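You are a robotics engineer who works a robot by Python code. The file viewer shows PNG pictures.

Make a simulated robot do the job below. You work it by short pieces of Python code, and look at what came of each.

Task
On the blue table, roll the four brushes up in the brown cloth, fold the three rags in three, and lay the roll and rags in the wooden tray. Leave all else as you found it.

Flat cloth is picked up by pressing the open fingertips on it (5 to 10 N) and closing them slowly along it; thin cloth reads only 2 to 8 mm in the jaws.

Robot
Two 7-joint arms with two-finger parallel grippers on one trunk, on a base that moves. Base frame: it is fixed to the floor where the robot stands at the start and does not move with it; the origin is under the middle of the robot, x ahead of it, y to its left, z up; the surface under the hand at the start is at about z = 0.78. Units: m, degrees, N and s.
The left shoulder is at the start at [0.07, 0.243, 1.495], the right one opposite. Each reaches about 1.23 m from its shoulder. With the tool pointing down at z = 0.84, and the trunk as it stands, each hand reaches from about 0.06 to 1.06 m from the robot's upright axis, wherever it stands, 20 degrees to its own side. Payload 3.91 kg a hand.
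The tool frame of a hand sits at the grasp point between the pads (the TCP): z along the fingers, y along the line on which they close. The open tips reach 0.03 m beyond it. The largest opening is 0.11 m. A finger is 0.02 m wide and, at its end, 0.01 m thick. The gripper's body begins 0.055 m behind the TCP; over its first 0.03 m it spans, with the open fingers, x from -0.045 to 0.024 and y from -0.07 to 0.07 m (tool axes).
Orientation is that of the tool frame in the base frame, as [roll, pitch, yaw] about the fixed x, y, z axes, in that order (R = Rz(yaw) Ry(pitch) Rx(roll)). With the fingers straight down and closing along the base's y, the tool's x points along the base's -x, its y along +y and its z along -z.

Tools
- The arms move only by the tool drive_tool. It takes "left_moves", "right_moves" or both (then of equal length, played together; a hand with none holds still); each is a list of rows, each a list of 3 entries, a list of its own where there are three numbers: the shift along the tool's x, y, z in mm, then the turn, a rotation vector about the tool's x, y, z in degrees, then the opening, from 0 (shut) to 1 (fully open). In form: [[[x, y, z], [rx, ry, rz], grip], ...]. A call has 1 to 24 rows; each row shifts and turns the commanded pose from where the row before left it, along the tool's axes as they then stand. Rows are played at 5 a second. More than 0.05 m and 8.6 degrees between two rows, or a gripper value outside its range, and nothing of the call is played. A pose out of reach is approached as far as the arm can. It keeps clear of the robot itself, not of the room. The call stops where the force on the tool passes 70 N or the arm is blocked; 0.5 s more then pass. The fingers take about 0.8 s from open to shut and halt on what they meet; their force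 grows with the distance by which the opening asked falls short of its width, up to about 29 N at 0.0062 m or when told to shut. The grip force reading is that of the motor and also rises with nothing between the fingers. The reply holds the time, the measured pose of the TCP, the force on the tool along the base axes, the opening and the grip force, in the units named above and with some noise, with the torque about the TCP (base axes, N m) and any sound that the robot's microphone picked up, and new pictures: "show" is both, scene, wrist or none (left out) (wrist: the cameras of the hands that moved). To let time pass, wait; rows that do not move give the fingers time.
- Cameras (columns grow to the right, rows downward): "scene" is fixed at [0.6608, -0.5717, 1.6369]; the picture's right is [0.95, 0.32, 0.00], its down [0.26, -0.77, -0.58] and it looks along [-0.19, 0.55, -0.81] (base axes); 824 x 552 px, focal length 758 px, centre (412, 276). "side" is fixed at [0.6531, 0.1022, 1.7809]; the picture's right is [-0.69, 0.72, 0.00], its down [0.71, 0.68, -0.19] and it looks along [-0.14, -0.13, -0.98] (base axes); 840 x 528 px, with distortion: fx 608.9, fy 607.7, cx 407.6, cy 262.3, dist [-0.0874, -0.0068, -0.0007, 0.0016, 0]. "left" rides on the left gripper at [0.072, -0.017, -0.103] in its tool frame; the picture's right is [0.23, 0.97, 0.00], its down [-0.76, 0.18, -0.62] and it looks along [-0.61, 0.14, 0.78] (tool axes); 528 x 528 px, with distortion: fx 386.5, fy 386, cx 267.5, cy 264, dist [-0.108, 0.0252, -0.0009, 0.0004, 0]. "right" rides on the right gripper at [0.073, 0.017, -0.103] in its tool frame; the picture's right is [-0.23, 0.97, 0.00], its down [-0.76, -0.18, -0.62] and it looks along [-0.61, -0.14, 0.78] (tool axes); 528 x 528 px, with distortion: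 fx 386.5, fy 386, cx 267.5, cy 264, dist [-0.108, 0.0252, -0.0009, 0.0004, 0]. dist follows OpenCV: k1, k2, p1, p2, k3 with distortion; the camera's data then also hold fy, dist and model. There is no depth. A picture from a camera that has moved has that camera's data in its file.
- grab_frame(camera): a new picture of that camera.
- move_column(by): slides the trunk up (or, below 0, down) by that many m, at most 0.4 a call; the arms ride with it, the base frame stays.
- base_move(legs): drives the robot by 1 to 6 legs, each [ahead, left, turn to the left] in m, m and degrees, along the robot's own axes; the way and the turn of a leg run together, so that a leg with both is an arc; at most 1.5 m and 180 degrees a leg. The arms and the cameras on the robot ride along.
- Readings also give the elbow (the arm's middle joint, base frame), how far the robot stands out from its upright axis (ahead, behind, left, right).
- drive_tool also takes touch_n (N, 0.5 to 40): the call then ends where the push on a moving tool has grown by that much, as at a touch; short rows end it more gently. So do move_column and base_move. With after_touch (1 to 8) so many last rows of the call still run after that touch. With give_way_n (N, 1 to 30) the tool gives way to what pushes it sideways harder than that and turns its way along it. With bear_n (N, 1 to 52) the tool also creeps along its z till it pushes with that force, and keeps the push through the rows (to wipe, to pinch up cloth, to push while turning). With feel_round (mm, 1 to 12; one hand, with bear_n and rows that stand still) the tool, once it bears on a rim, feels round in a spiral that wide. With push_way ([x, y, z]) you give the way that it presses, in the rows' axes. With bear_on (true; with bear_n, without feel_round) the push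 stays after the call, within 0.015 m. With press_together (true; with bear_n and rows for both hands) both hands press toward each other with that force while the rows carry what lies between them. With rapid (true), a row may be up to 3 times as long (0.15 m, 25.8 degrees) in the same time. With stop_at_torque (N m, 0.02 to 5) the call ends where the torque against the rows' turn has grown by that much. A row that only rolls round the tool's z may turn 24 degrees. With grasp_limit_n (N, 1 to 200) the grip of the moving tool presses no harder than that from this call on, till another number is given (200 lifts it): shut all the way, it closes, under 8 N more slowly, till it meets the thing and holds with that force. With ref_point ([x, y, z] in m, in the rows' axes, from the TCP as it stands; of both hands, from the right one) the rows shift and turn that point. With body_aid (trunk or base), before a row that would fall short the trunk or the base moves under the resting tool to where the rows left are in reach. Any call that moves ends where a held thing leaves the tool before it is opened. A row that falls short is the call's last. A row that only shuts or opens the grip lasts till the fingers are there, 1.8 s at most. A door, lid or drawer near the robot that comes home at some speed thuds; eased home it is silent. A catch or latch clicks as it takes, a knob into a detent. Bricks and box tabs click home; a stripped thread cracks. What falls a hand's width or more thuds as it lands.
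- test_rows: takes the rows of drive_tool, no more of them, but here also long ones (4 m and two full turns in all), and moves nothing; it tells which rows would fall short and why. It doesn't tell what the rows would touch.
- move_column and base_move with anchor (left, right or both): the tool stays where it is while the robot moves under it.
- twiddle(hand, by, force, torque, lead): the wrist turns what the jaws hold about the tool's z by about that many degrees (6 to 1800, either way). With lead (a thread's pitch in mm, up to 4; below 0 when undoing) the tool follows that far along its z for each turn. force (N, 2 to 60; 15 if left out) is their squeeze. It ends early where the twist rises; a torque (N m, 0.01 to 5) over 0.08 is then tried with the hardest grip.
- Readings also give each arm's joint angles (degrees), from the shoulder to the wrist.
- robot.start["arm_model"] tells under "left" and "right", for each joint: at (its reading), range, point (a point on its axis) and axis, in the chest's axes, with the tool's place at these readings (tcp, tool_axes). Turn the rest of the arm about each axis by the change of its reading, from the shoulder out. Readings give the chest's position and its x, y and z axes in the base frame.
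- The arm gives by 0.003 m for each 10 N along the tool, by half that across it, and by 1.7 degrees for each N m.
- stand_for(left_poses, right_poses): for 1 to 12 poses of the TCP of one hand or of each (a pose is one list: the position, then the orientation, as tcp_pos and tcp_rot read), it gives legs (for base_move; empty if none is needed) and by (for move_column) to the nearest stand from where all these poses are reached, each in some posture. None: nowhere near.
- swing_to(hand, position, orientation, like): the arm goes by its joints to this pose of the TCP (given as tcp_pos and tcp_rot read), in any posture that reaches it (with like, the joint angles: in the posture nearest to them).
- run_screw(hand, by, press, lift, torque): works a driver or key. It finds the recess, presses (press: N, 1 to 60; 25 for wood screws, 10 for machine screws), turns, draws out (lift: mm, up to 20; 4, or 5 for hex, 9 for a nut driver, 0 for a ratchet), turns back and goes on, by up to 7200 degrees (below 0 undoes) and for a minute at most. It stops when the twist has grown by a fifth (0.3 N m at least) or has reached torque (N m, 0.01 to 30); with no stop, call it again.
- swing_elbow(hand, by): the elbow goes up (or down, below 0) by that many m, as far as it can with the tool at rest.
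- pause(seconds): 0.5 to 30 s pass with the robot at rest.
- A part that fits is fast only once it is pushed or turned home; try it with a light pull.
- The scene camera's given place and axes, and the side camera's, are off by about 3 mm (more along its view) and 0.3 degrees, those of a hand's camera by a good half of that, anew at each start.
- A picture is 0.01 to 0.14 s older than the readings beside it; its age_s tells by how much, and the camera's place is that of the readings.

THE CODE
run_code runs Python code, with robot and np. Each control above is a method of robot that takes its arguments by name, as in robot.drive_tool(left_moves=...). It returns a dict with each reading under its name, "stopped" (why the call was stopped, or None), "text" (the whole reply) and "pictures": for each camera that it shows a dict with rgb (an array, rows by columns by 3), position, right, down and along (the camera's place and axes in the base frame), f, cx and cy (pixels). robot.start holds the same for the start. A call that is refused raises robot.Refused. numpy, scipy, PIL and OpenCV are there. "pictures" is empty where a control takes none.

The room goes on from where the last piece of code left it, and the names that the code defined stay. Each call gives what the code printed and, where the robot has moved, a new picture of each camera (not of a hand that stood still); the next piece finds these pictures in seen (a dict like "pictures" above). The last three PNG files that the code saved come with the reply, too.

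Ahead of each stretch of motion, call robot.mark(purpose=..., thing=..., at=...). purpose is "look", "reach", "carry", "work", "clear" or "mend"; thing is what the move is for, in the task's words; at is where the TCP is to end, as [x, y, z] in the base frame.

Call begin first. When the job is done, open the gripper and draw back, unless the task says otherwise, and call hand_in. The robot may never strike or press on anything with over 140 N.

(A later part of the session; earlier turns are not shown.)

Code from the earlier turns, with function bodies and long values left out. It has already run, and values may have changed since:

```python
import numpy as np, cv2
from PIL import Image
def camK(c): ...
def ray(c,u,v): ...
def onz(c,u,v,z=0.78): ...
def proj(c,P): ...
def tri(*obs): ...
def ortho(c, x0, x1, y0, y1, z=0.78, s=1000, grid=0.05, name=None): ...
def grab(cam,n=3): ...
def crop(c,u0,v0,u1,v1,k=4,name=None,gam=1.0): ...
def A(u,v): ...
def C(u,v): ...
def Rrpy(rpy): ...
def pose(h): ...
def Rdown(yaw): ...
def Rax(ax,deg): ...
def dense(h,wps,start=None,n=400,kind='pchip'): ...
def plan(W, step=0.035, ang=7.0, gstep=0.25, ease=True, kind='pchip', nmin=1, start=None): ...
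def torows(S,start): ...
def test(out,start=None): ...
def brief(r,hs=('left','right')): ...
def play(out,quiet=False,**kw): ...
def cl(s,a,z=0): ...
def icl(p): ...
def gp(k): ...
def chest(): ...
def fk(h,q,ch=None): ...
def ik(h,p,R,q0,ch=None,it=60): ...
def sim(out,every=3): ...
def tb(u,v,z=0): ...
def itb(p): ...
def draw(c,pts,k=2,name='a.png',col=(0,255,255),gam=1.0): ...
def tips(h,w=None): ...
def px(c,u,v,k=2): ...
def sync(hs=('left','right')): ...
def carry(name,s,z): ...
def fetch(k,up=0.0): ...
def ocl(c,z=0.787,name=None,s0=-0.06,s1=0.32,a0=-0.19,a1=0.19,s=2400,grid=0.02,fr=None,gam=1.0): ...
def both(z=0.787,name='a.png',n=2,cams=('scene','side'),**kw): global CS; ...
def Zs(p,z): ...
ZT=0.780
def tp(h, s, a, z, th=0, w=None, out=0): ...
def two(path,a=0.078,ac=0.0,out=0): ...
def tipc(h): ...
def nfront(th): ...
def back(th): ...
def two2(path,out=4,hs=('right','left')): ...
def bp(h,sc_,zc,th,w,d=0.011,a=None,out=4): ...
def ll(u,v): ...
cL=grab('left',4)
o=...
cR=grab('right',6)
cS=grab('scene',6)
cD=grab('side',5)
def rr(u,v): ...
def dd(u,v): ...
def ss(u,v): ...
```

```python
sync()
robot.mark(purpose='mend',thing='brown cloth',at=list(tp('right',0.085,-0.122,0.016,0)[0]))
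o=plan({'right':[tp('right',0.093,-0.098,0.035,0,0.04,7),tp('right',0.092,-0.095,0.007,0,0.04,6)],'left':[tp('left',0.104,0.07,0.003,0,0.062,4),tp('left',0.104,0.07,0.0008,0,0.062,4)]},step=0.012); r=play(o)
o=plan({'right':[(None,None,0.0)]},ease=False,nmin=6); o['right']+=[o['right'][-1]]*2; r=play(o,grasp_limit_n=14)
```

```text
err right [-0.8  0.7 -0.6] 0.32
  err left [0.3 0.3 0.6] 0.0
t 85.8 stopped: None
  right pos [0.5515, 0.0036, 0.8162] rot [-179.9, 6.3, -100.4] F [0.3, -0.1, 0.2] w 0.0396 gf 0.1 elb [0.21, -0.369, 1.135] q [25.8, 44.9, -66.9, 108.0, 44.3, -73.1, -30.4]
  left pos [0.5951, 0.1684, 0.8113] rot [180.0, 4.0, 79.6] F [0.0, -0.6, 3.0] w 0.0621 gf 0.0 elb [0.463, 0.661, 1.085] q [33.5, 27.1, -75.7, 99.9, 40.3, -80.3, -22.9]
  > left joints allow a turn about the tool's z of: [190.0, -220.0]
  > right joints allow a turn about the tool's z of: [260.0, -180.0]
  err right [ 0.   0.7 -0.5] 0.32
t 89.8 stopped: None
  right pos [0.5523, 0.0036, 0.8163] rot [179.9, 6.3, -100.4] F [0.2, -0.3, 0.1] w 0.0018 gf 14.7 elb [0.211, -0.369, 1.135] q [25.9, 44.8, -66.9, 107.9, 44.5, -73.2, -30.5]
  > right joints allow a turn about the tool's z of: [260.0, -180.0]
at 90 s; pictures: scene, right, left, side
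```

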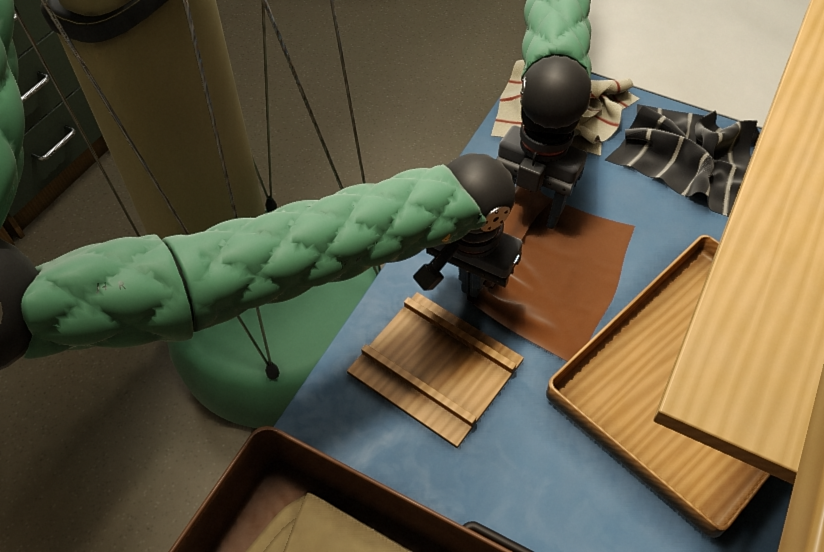

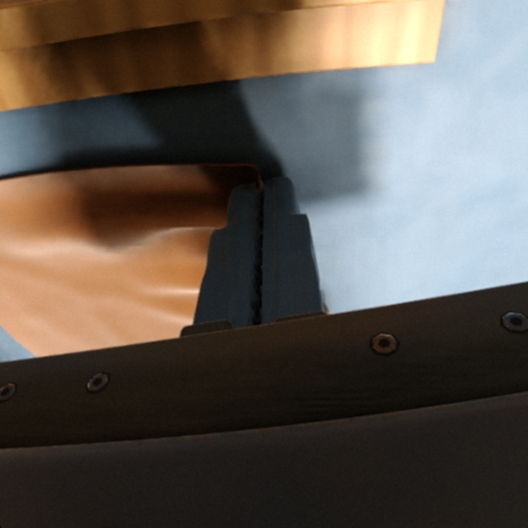

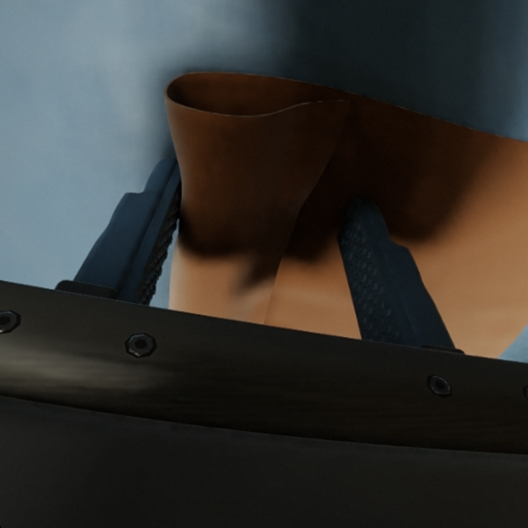

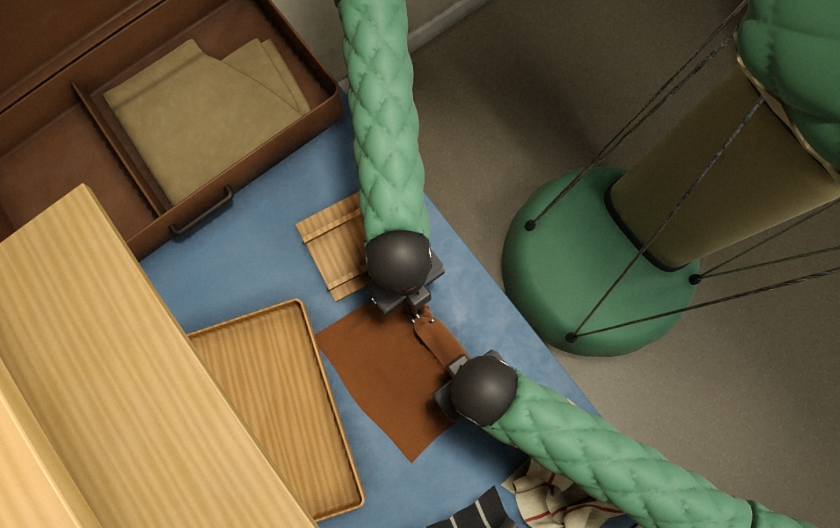

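```python
sync(('right',))
o=plan({'right':[tp('right',0.084,-0.125,0.016,0,0.0,6)]},step=0.004,ease=False); r=play(o,touch_n=3.5)
print(tipc('right')); brief(r,('left',))
cS=grab('scene',4); cD=grab('side',5)
crop(cS,440,200,560,340,8,'b.png',gam=0.6)
crop(cD,370,280,500,410,8,'c.png',gam=0.6)
```

```text
err right [-0.5 -0.3 -0.4] 0.21
t 92.1 stopped: None
  right pos [0.5385, -0.0255, 0.8254] rot [-179.8, 6.0, -100.3] F [1.4, 1.4, 0.0] w 0.0018 gf 15.4 elb [0.194, -0.39, 1.153] q [25.1, 48.3, -66.3, 110.0, 45.2, -72.2, -31.2]
  > right joints allow a turn about the tool's z of: [260.0, -180.0]
[ 0.0837 -0.1254  0.0156]
t 92.1 stopped: None
  left pos [0.5947, 0.1676, 0.8112] rot [179.8, 4.0, 79.5] F [-0.3, -0.6, 3.2] w 0.0621 gf 0.1 elb [0.462, 0.661, 1.084] q [33.4, 27.1, -75.8, 99.9, 40.1, -80.2, -22.9]
  > right joints allow a turn about the tool's z of: [260.0, -180.0]
at 92 s; pictures: scene, right, side, b.png, c.png
```

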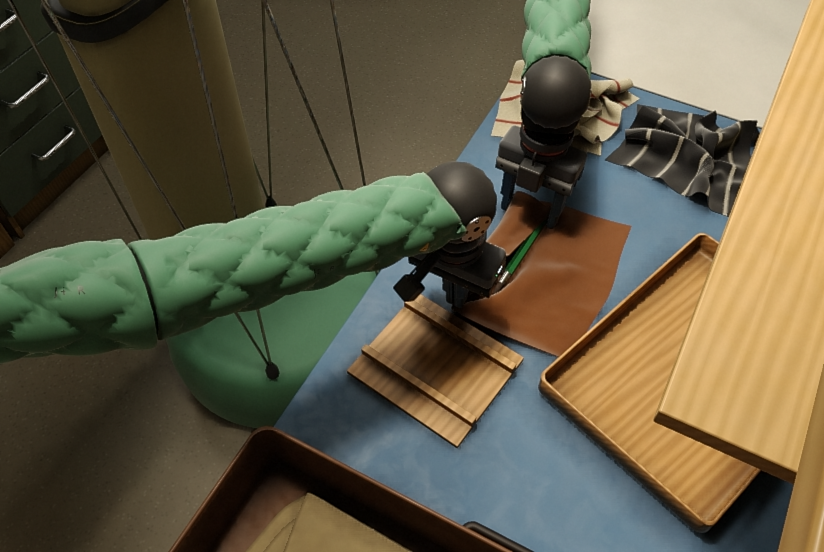

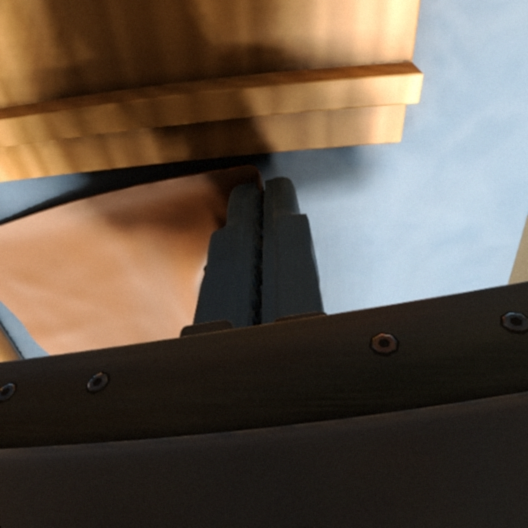

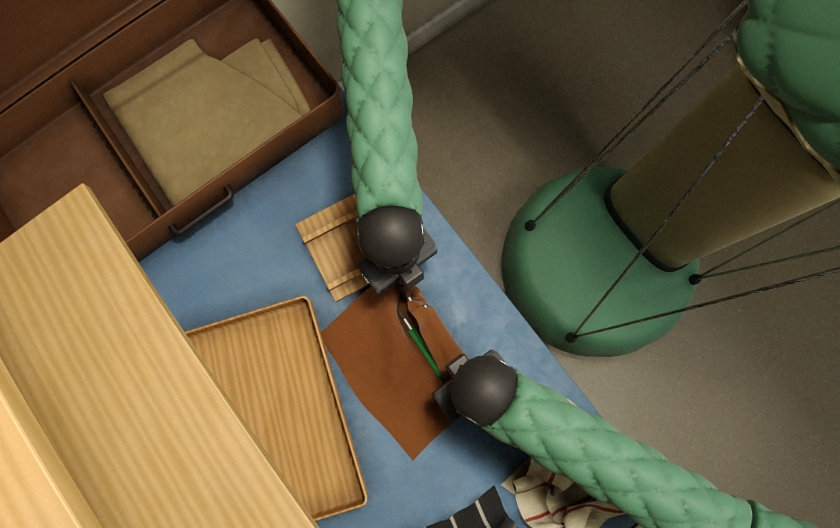

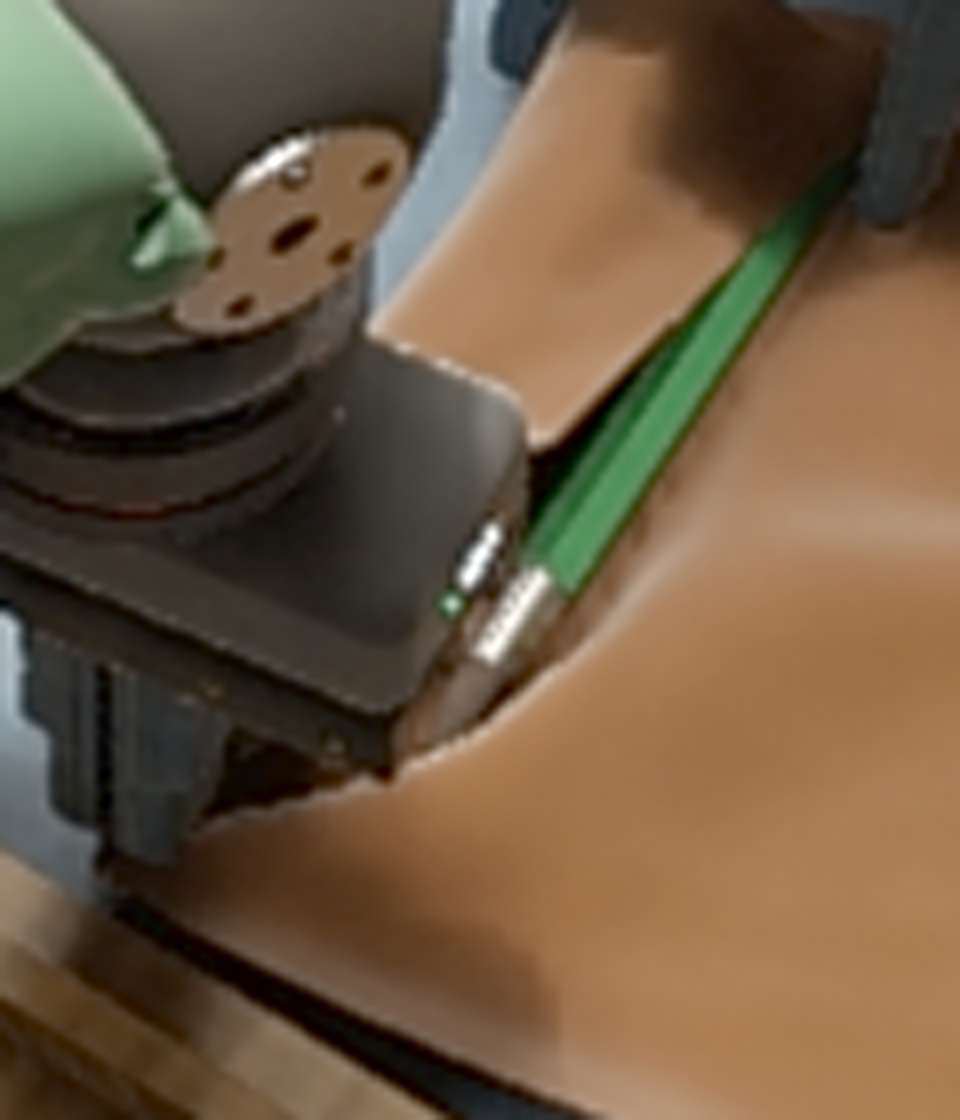

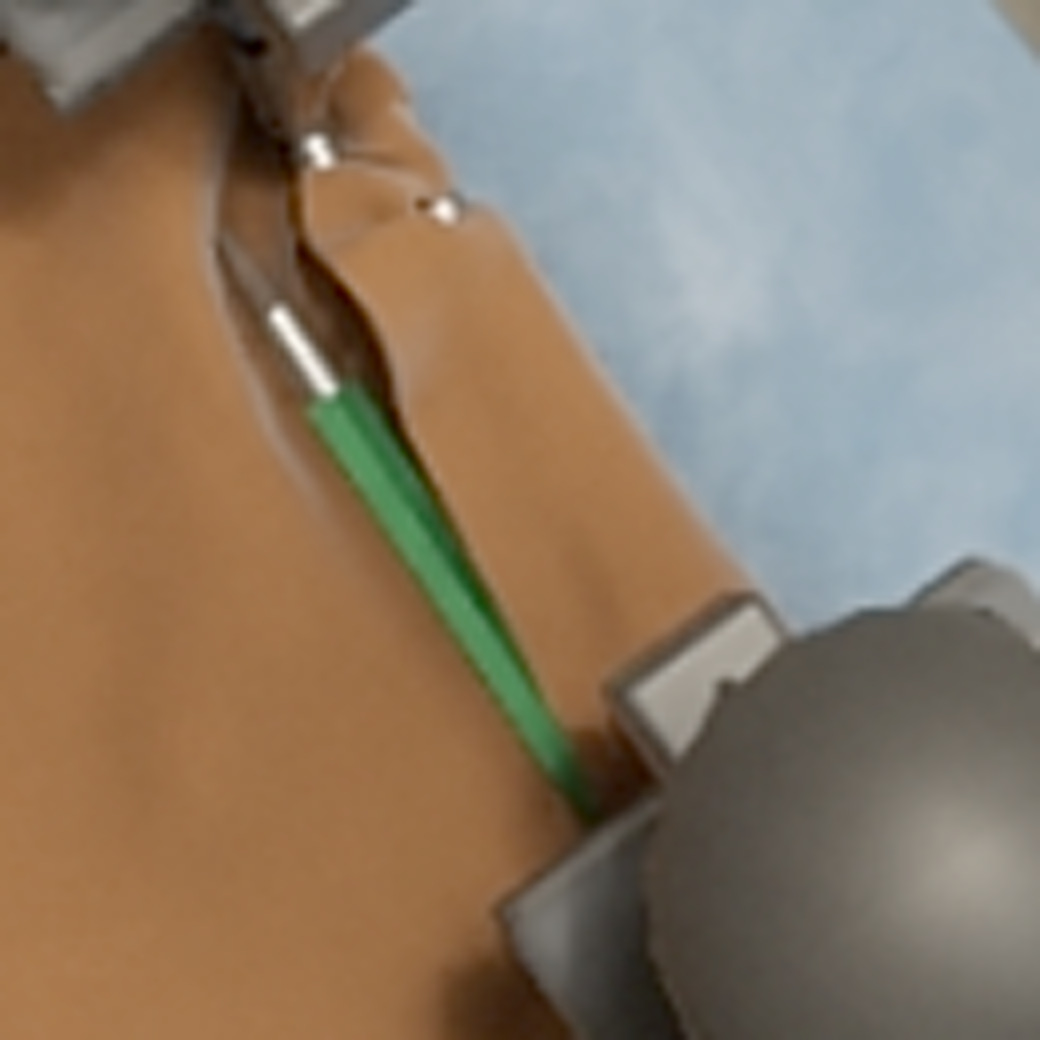

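```python
cL=grab('left',5)
crop(cL,100,20,460,340,3,'a.png',gam=0.5)
Image.fromarray(np.hstack([crop(cS,510,300,620,410,7,gam=0.7),crop(cD,280,280,390,390,7,gam=0.7)])).save('b.png')
Image.fromarray(np.hstack([ocl(cS,0.782,s=2000,gam=0.7),ocl(cD,0.782,s=2000,gam=0.7)])).save('c.png')
```

```text
at 92 s; pictures: a.png, b.png, c.png
```

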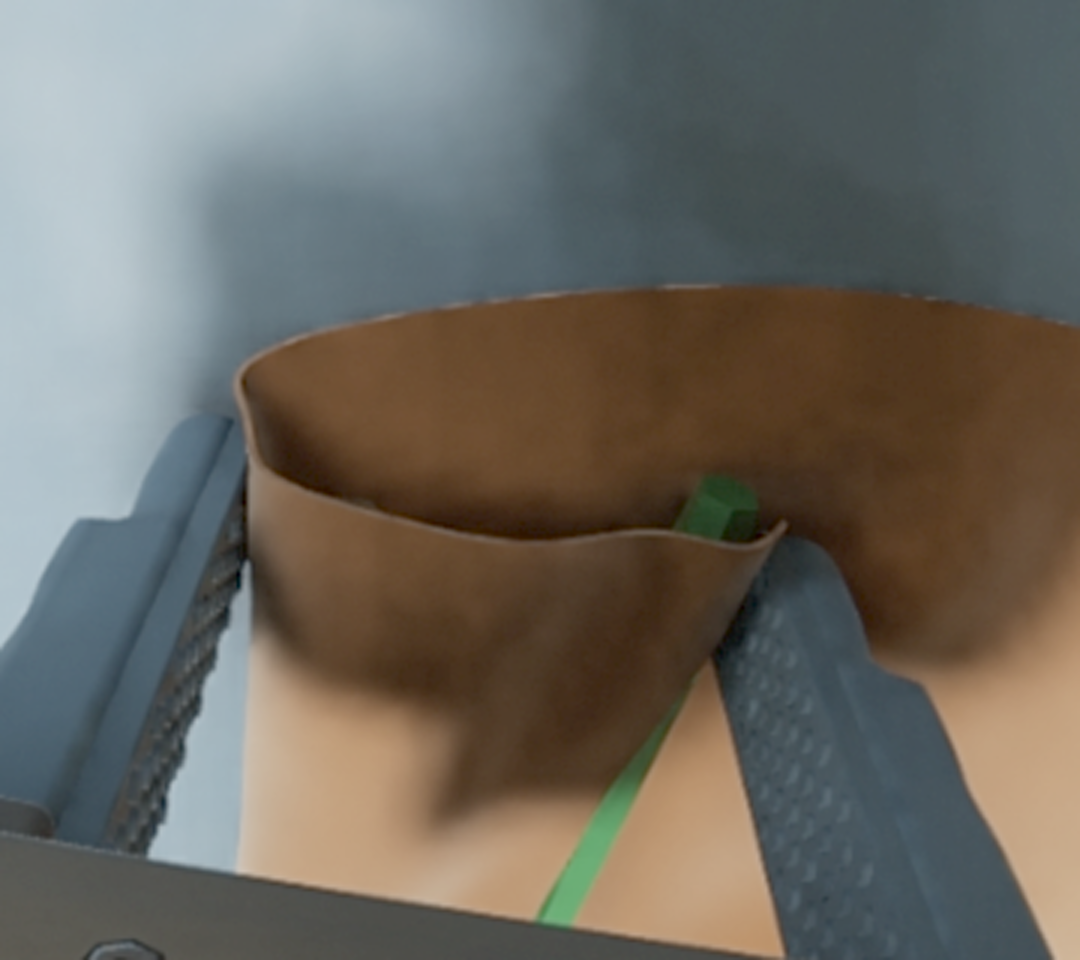

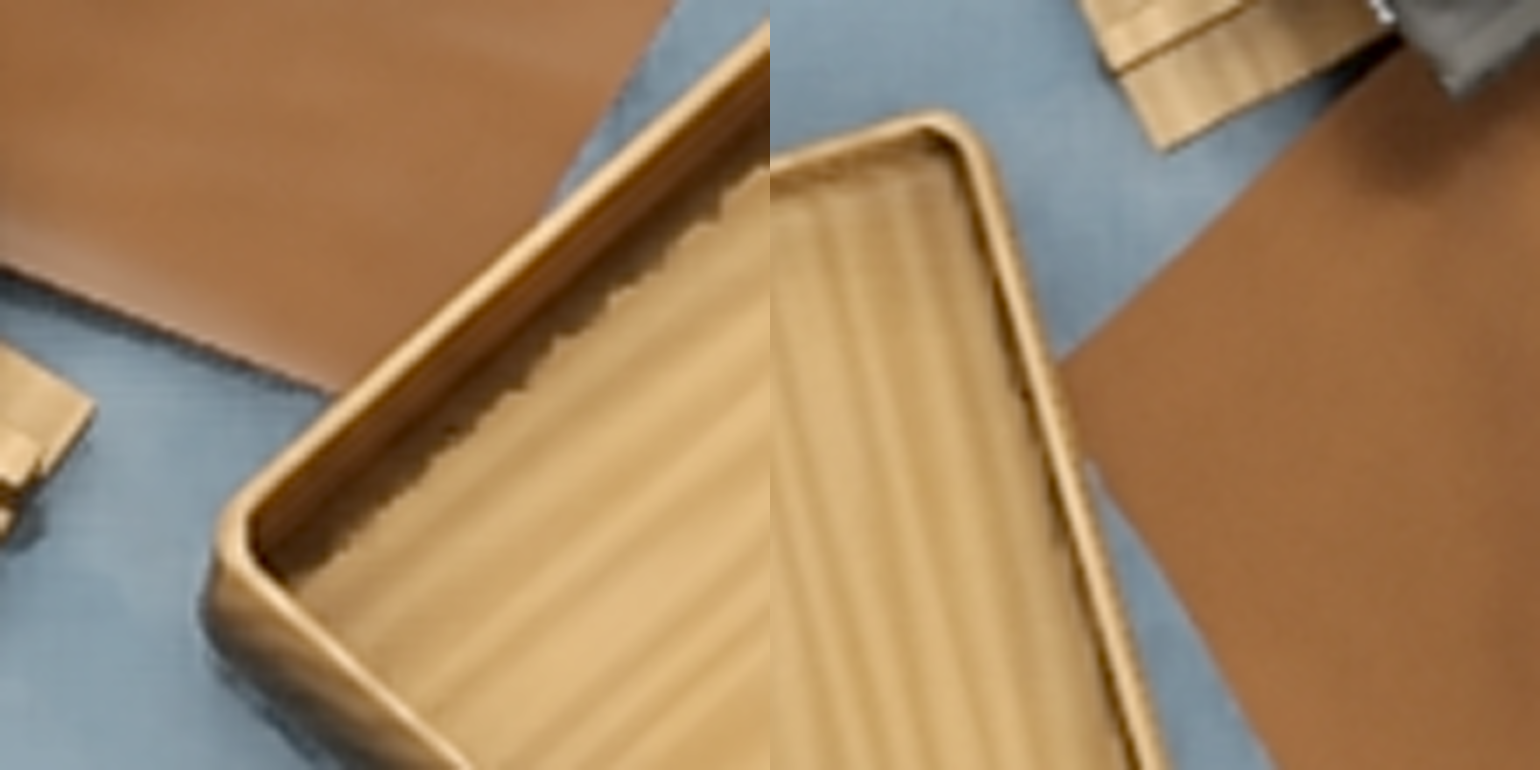

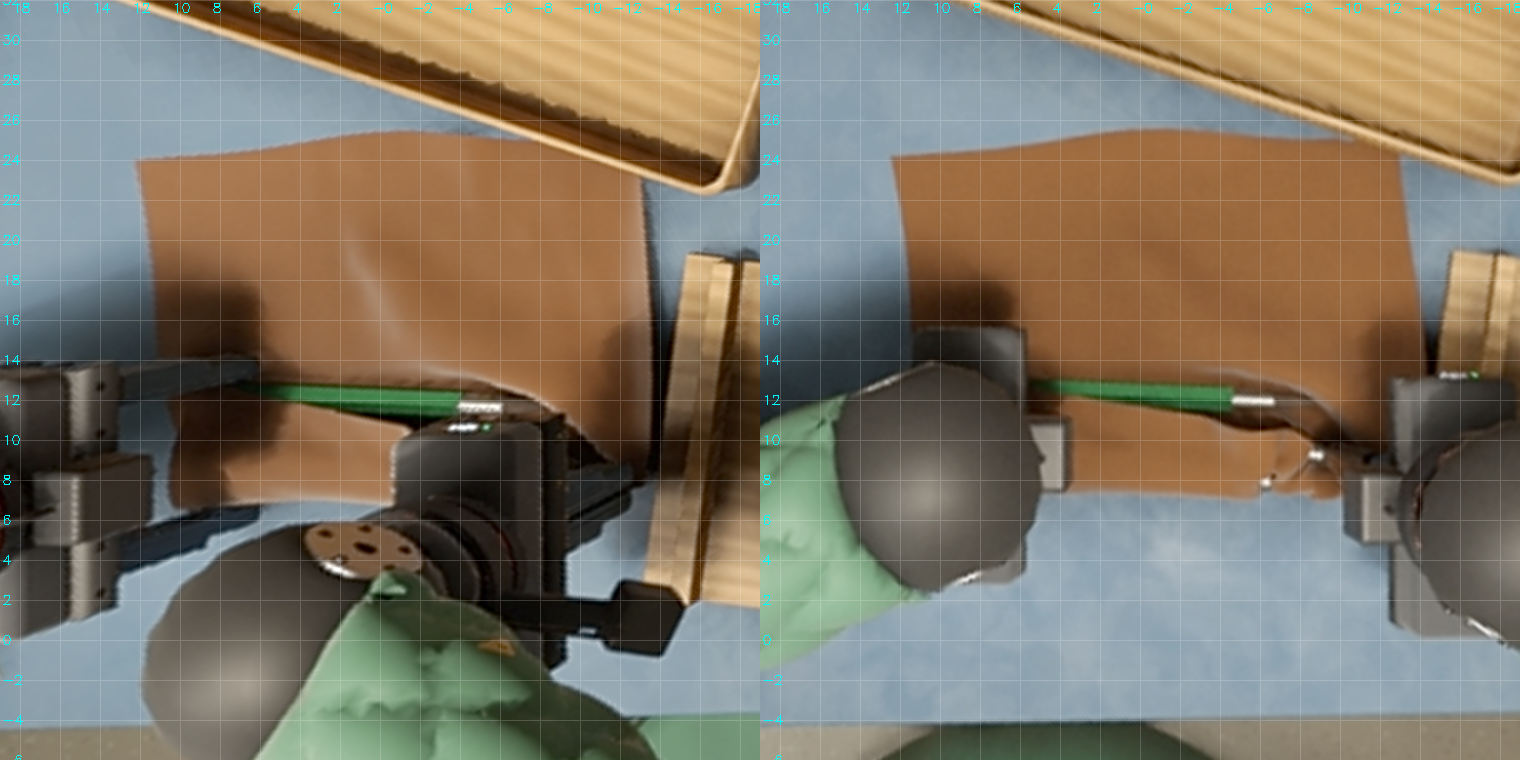

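```python
def ll(u,v): return (cL,100+(u+.5)/3-.5,20+(v+.5)/3-.5)
for n,a in [('corner',ll(783,527)),('edge mid',ll(520,542)),('edge rear',ll(255,460)),('green end',ll(728,495)),('end2',ll(362,506))]:
    print(n,[icl(onz(*a,z=ZT+z)).tolist() for z in (0.008,0.015,0.02,0.025,0.03,0.04)])
pts=[onz(*ll(783,527),z=ZT+z) for z in (0.01,0.02,0.03,0.04)]+[onz(*ll(520,542),z=ZT+z) for z in (0.01,0.02,0.03,0.04)]
im=draw(cS,pts,k=10,name=None,gam=0.45); Image.fromarray(im[1750:2750,4700:5800]).save('a.png')
```

```text
corner [[0.1364, 0.0845, 0.008], [0.1336, 0.0884, 0.015], [0.1316, 0.0912, 0.02], [0.1295, 0.0939, 0.025], [0.1275, 0.0967, 0.03], [0.1235, 0.1022, 0.04]]
edge mid [[0.1059, 0.0749, 0.008], [0.1048, 0.0793, 0.015], [0.1041, 0.0825, 0.02], [0.1033, 0.0856, 0.025], [0.1025, 0.0888, 0.03], [0.101, 0.0952, 0.04]]
edge rear [[0.073, 0.0789, 0.008], [0.0739, 0.0831, 0.015], [0.0745, 0.0861, 0.02], [0.0751, 0.0891, 0.025], [0.0757, 0.0921, 0.03], [0.0769, 0.0981, 0.04]]
green end [[0.1284, 0.0871, 0.008], [0.126, 0.0909, 0.015], [0.1243, 0.0935, 0.02], [0.1226, 0.0962, 0.025], [0.1209, 0.0988, 0.03], [0.1175, 0.1042, 0.04]]
end2 [[0.0862, 0.0755, 0.008], [0.0863, 0.0799, 0.015], [0.0864, 0.0831, 0.02], [0.0864, 0.0862, 0.025], [0.0865, 0.0893, 0.03], [0.0866, 0.0956, 0.04]]
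at 92 s; pictures: a.png
```

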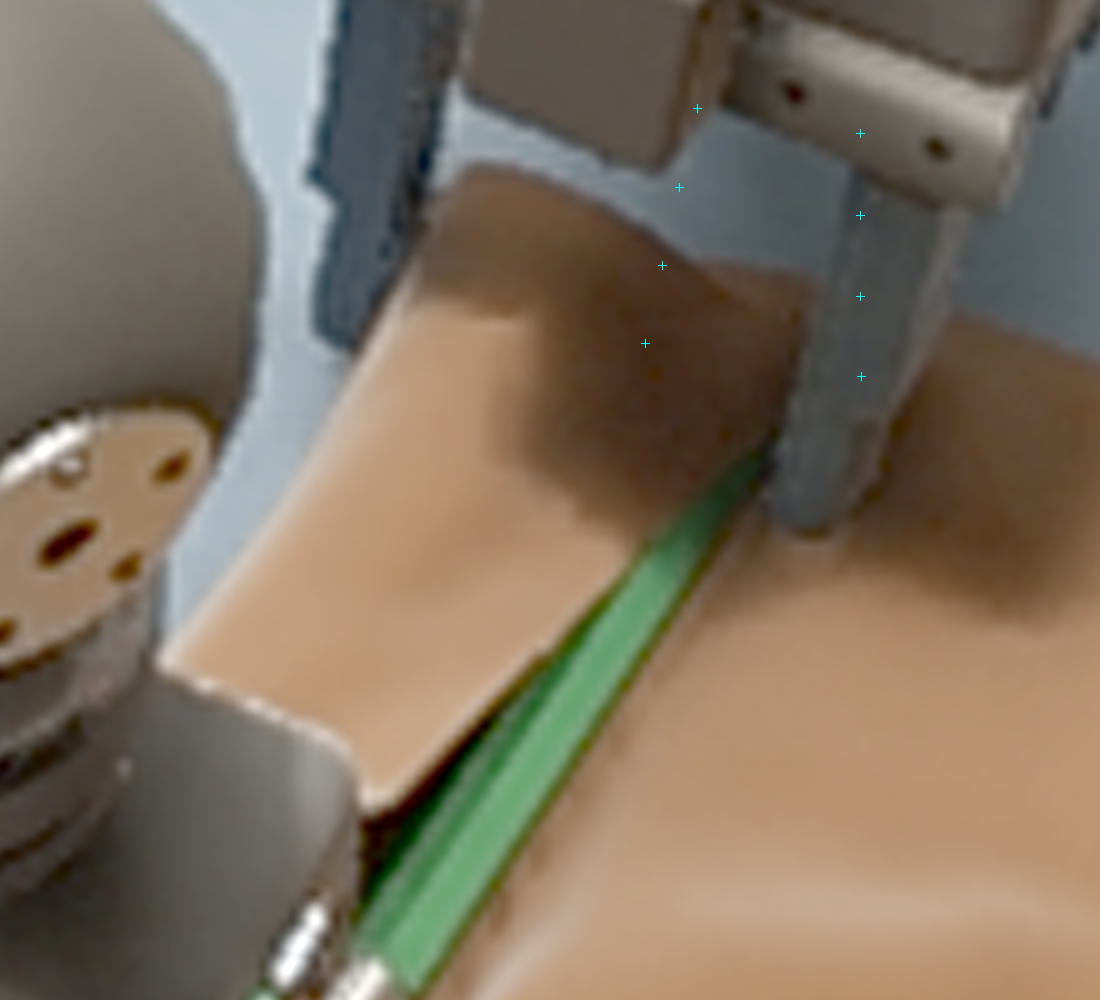

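```python
sync(('left',))
robot.mark(purpose='mend',thing='brown cloth',at=list(tp('left',0.112,0.06,0.017,0)[0]))
o=plan({'left':[tp('left',0.107,0.07,0.016,0,0.064,4),tp('left',0.112,0.066,0.034,4,0.056,4),tp('left',0.123,0.062,0.033,9,0.034,3),tp('left',0.122,0.061,0.019,10,0.034,2)]},step=0.01,gstep=0.1); r=play(o)
cL=grab('left',3); crop(cL,130,40,430,340,3,'a.png',gam=0.5)
```

```text
err left [-0.1  0.2 -0.3] 0.25
t 94.6 stopped: None
  left pos [0.6157, 0.1543, 0.8282] rot [-169.8, 1.9, 80.1] F [0.1, -0.1, 0.0] w 0.0399 gf 0.0 elb [0.486, 0.628, 1.091] q [36.4, 23.7, -73.7, 94.5, 51.2, -87.6, -26.2]
  > left joints allow a turn about the tool's z of: [160.0, -240.0]
at 96 s; pictures: scene, left, side, a.png
```

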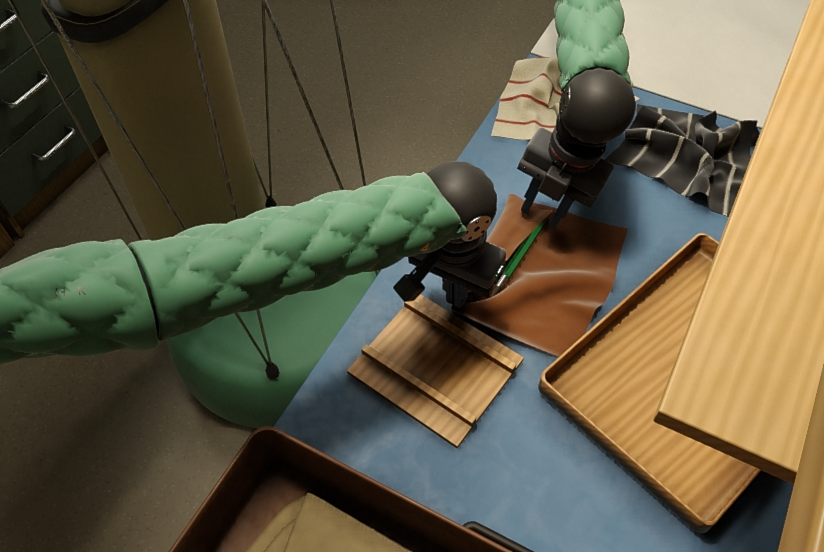

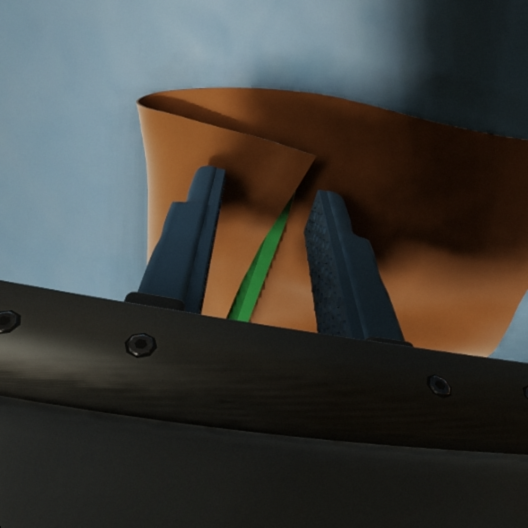

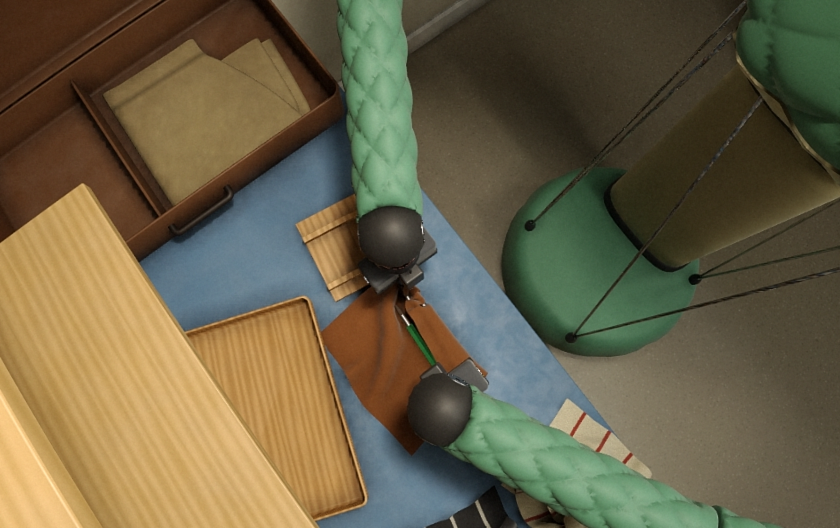

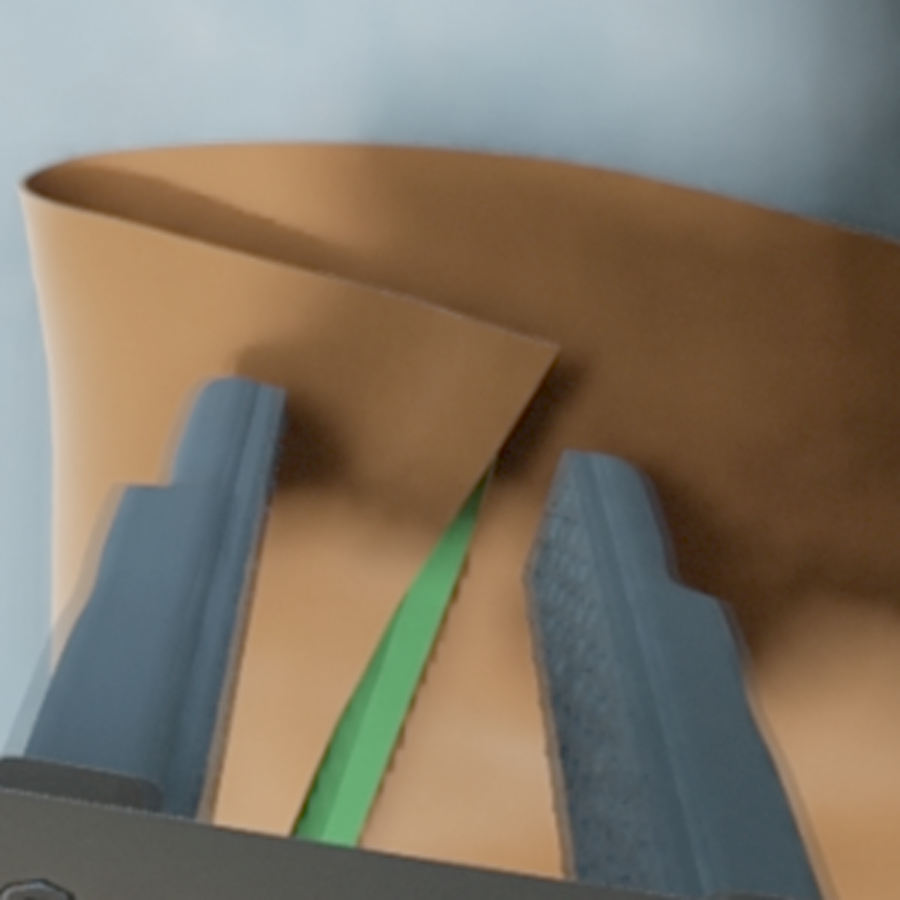

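```python
cS=grab('scene',6); cD=grab('side',5); cL=grab('left',3)
crop(cS,460,180,580,310,8,'b.png',gam=0.55)
Image.fromarray(np.vstack([ocl(cD,0.795,s0=0.03,s1=0.16,a0=-0.14,a1=0.12,s=4000,grid=0.01,gam=0.6),ocl(cS,0.795,s0=0.03,s1=0.16,a0=-0.14,a1=0.12,s=4000,grid=0.01,gam=0.6)])).save('a.png')
ocl(cL,0.795,s0=0.03,s1=0.16,a0=-0.14,a1=0.12,s=4000,grid=0.01,gam=0.6,name='c.png')
```

```text
at 99 s; pictures: b.png, a.png, c.png
```

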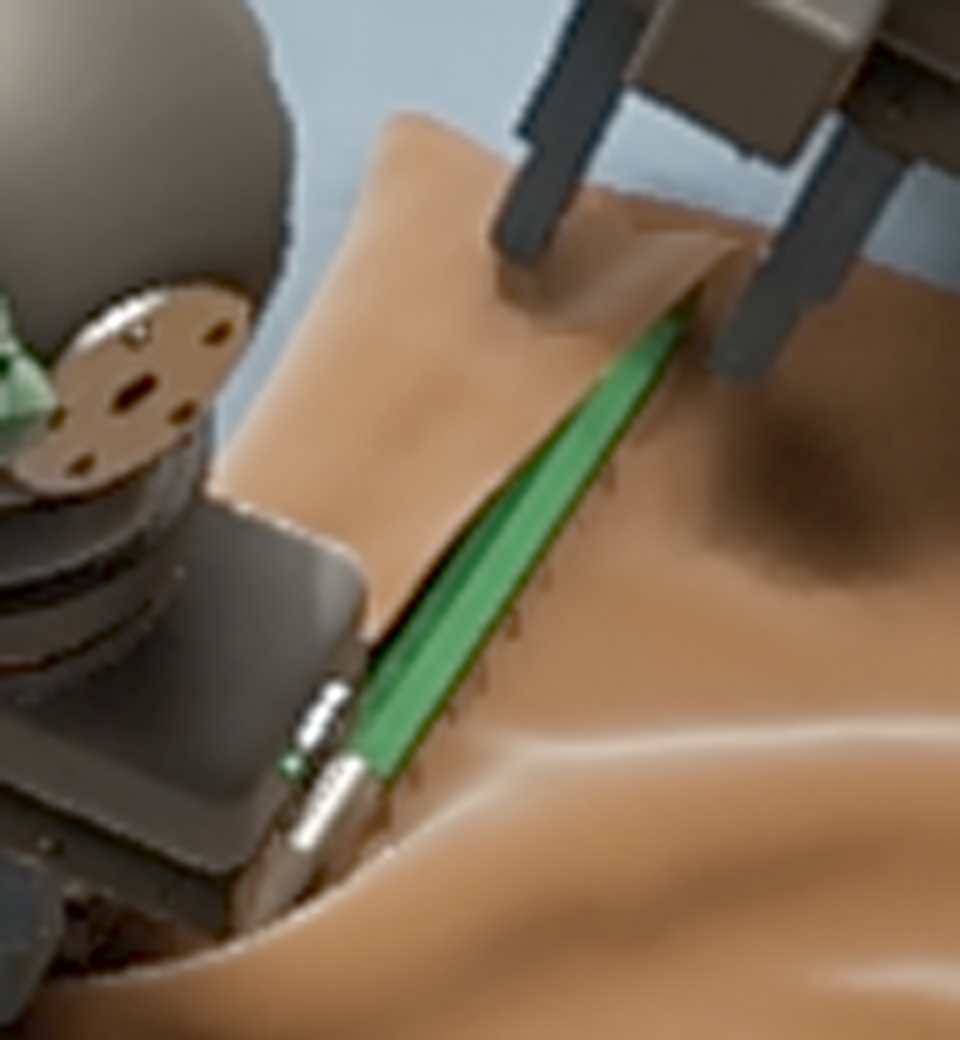

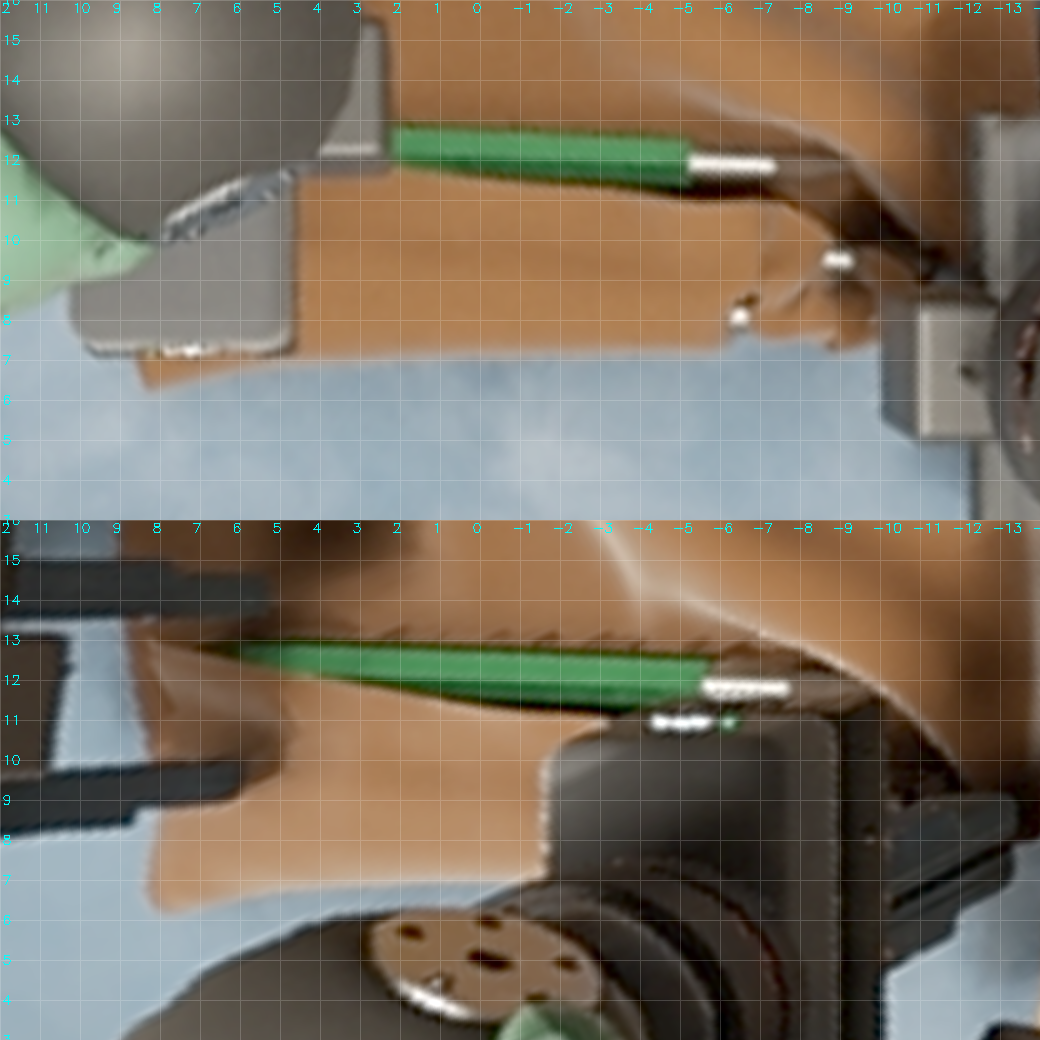

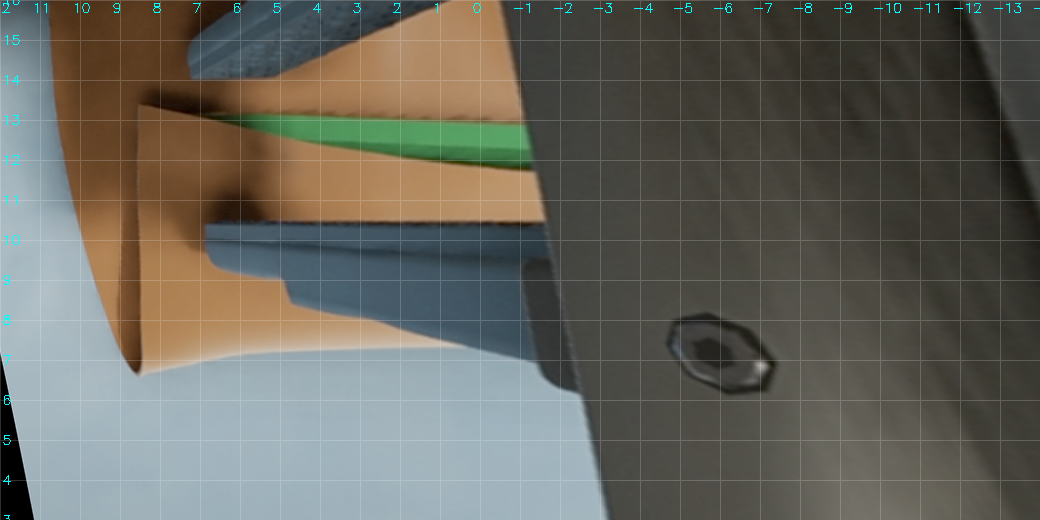

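```python
sync(('left',))
o=plan({'left':[tp('left',0.1235,0.08,0.02,4,0.034,2),tp('left',0.124,0.0865,0.0055,0,0.034,0)]},step=0.008); r=play(o,quiet=True)
o=plan({'left':[tp('left',0.119,0.0865,0.0058,0,0.0,0)]},ease=False,nmin=5); o['left']+=[o['left'][-1]]*2; r=play(o,grasp_limit_n=15)
cL=grab('left',2); crop(cL,130,40,430,340,3,'a.png',gam=0.5)
```

```text
err left [ 0.   0.  -0.7] 0.28
t 102.1 stopped: None
  left pos [0.6122, 0.1796, 0.8151] rot [179.8, 0.0, 79.4] F [0.1, -0.1, -0.1] w 0.0016 gf 18.7 elb [0.473, 0.658, 1.092] q [35.0, 27.0, -76.2, 98.9, 40.0, -83.5, -23.1]
  > left joints allow a turn about the tool's z of: [180.0, -230.0]
at 103 s; pictures: scene, left, side, a.png
```

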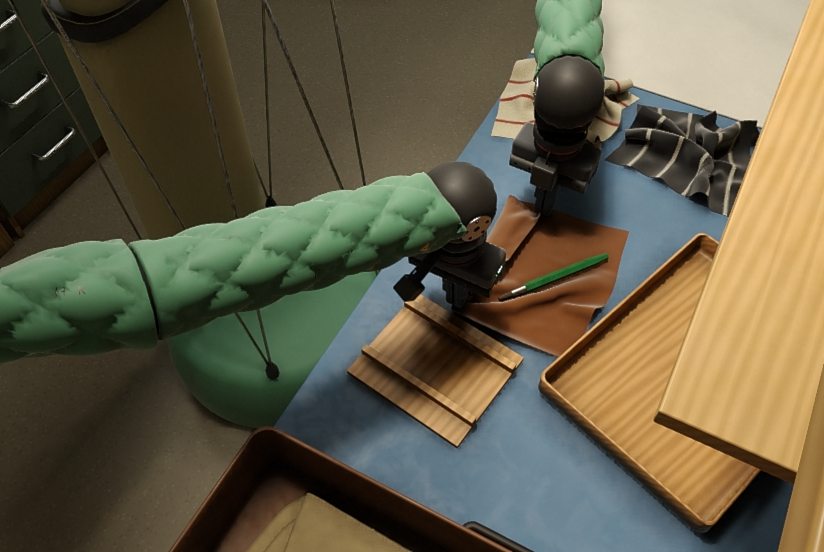

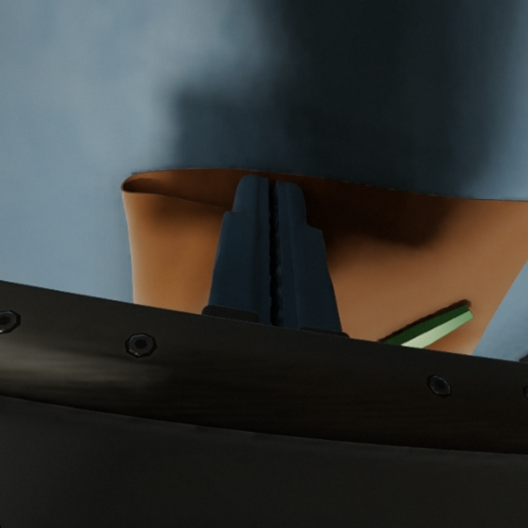

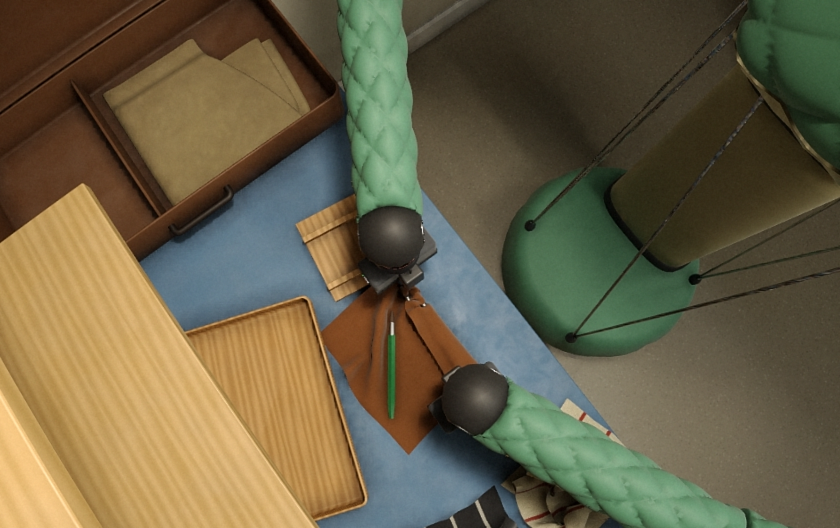

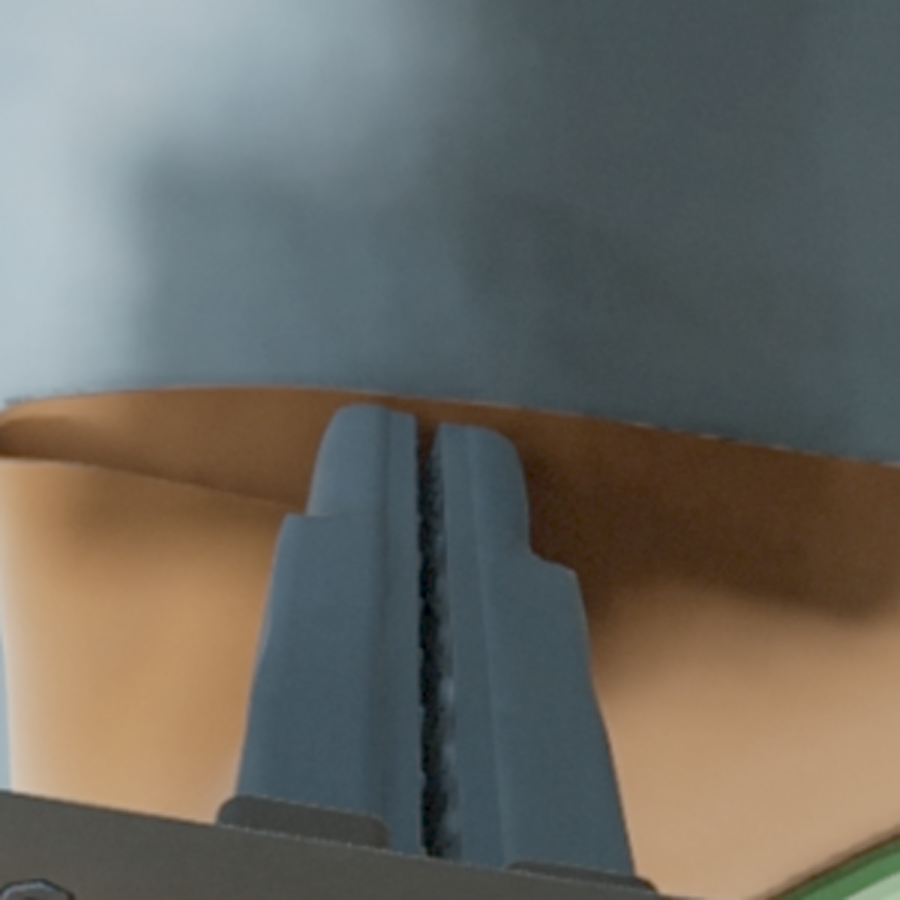

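```python
sync(('left',))
robot.mark(purpose='mend',thing='brown cloth',at=list(tp('left',0.025,0.072,0.028,-25)[0]))
o=plan({'left':[tp('left',0.105,0.084,0.03,-4,0,0),tp('left',0.068,0.079,0.046,-12,0,0),tp('left',0.03,0.072,0.032,-25,0,0)]},step=0.009,ang=4); r=play(o)
cS=grab('scene',3); cD=grab('side',3); cL=grab('left',2)
crop(cD,360,270,530,440,6,'a.png',gam=0.6); crop(cS,440,160,640,350,5,'b.png',gam=0.6)
```

```text
err left [0.4 0.4 0.4] 0.32
t 106.4 stopped: None
  left pos [0.5099, 0.1841, 0.8396] rot [154.9, 0.3, 79.6] F [0.1, 0.4, -0.2] w 0.0017 gf 14.4 elb [0.42, 0.699, 1.072] q [28.6, 30.8, -84.7, 114.7, 6.0, -83.3, -6.4]
  > left joints allow a turn about the tool's z of: [220.0, -180.0]
at 107 s; pictures: scene, left, side, a.png, b.png
```

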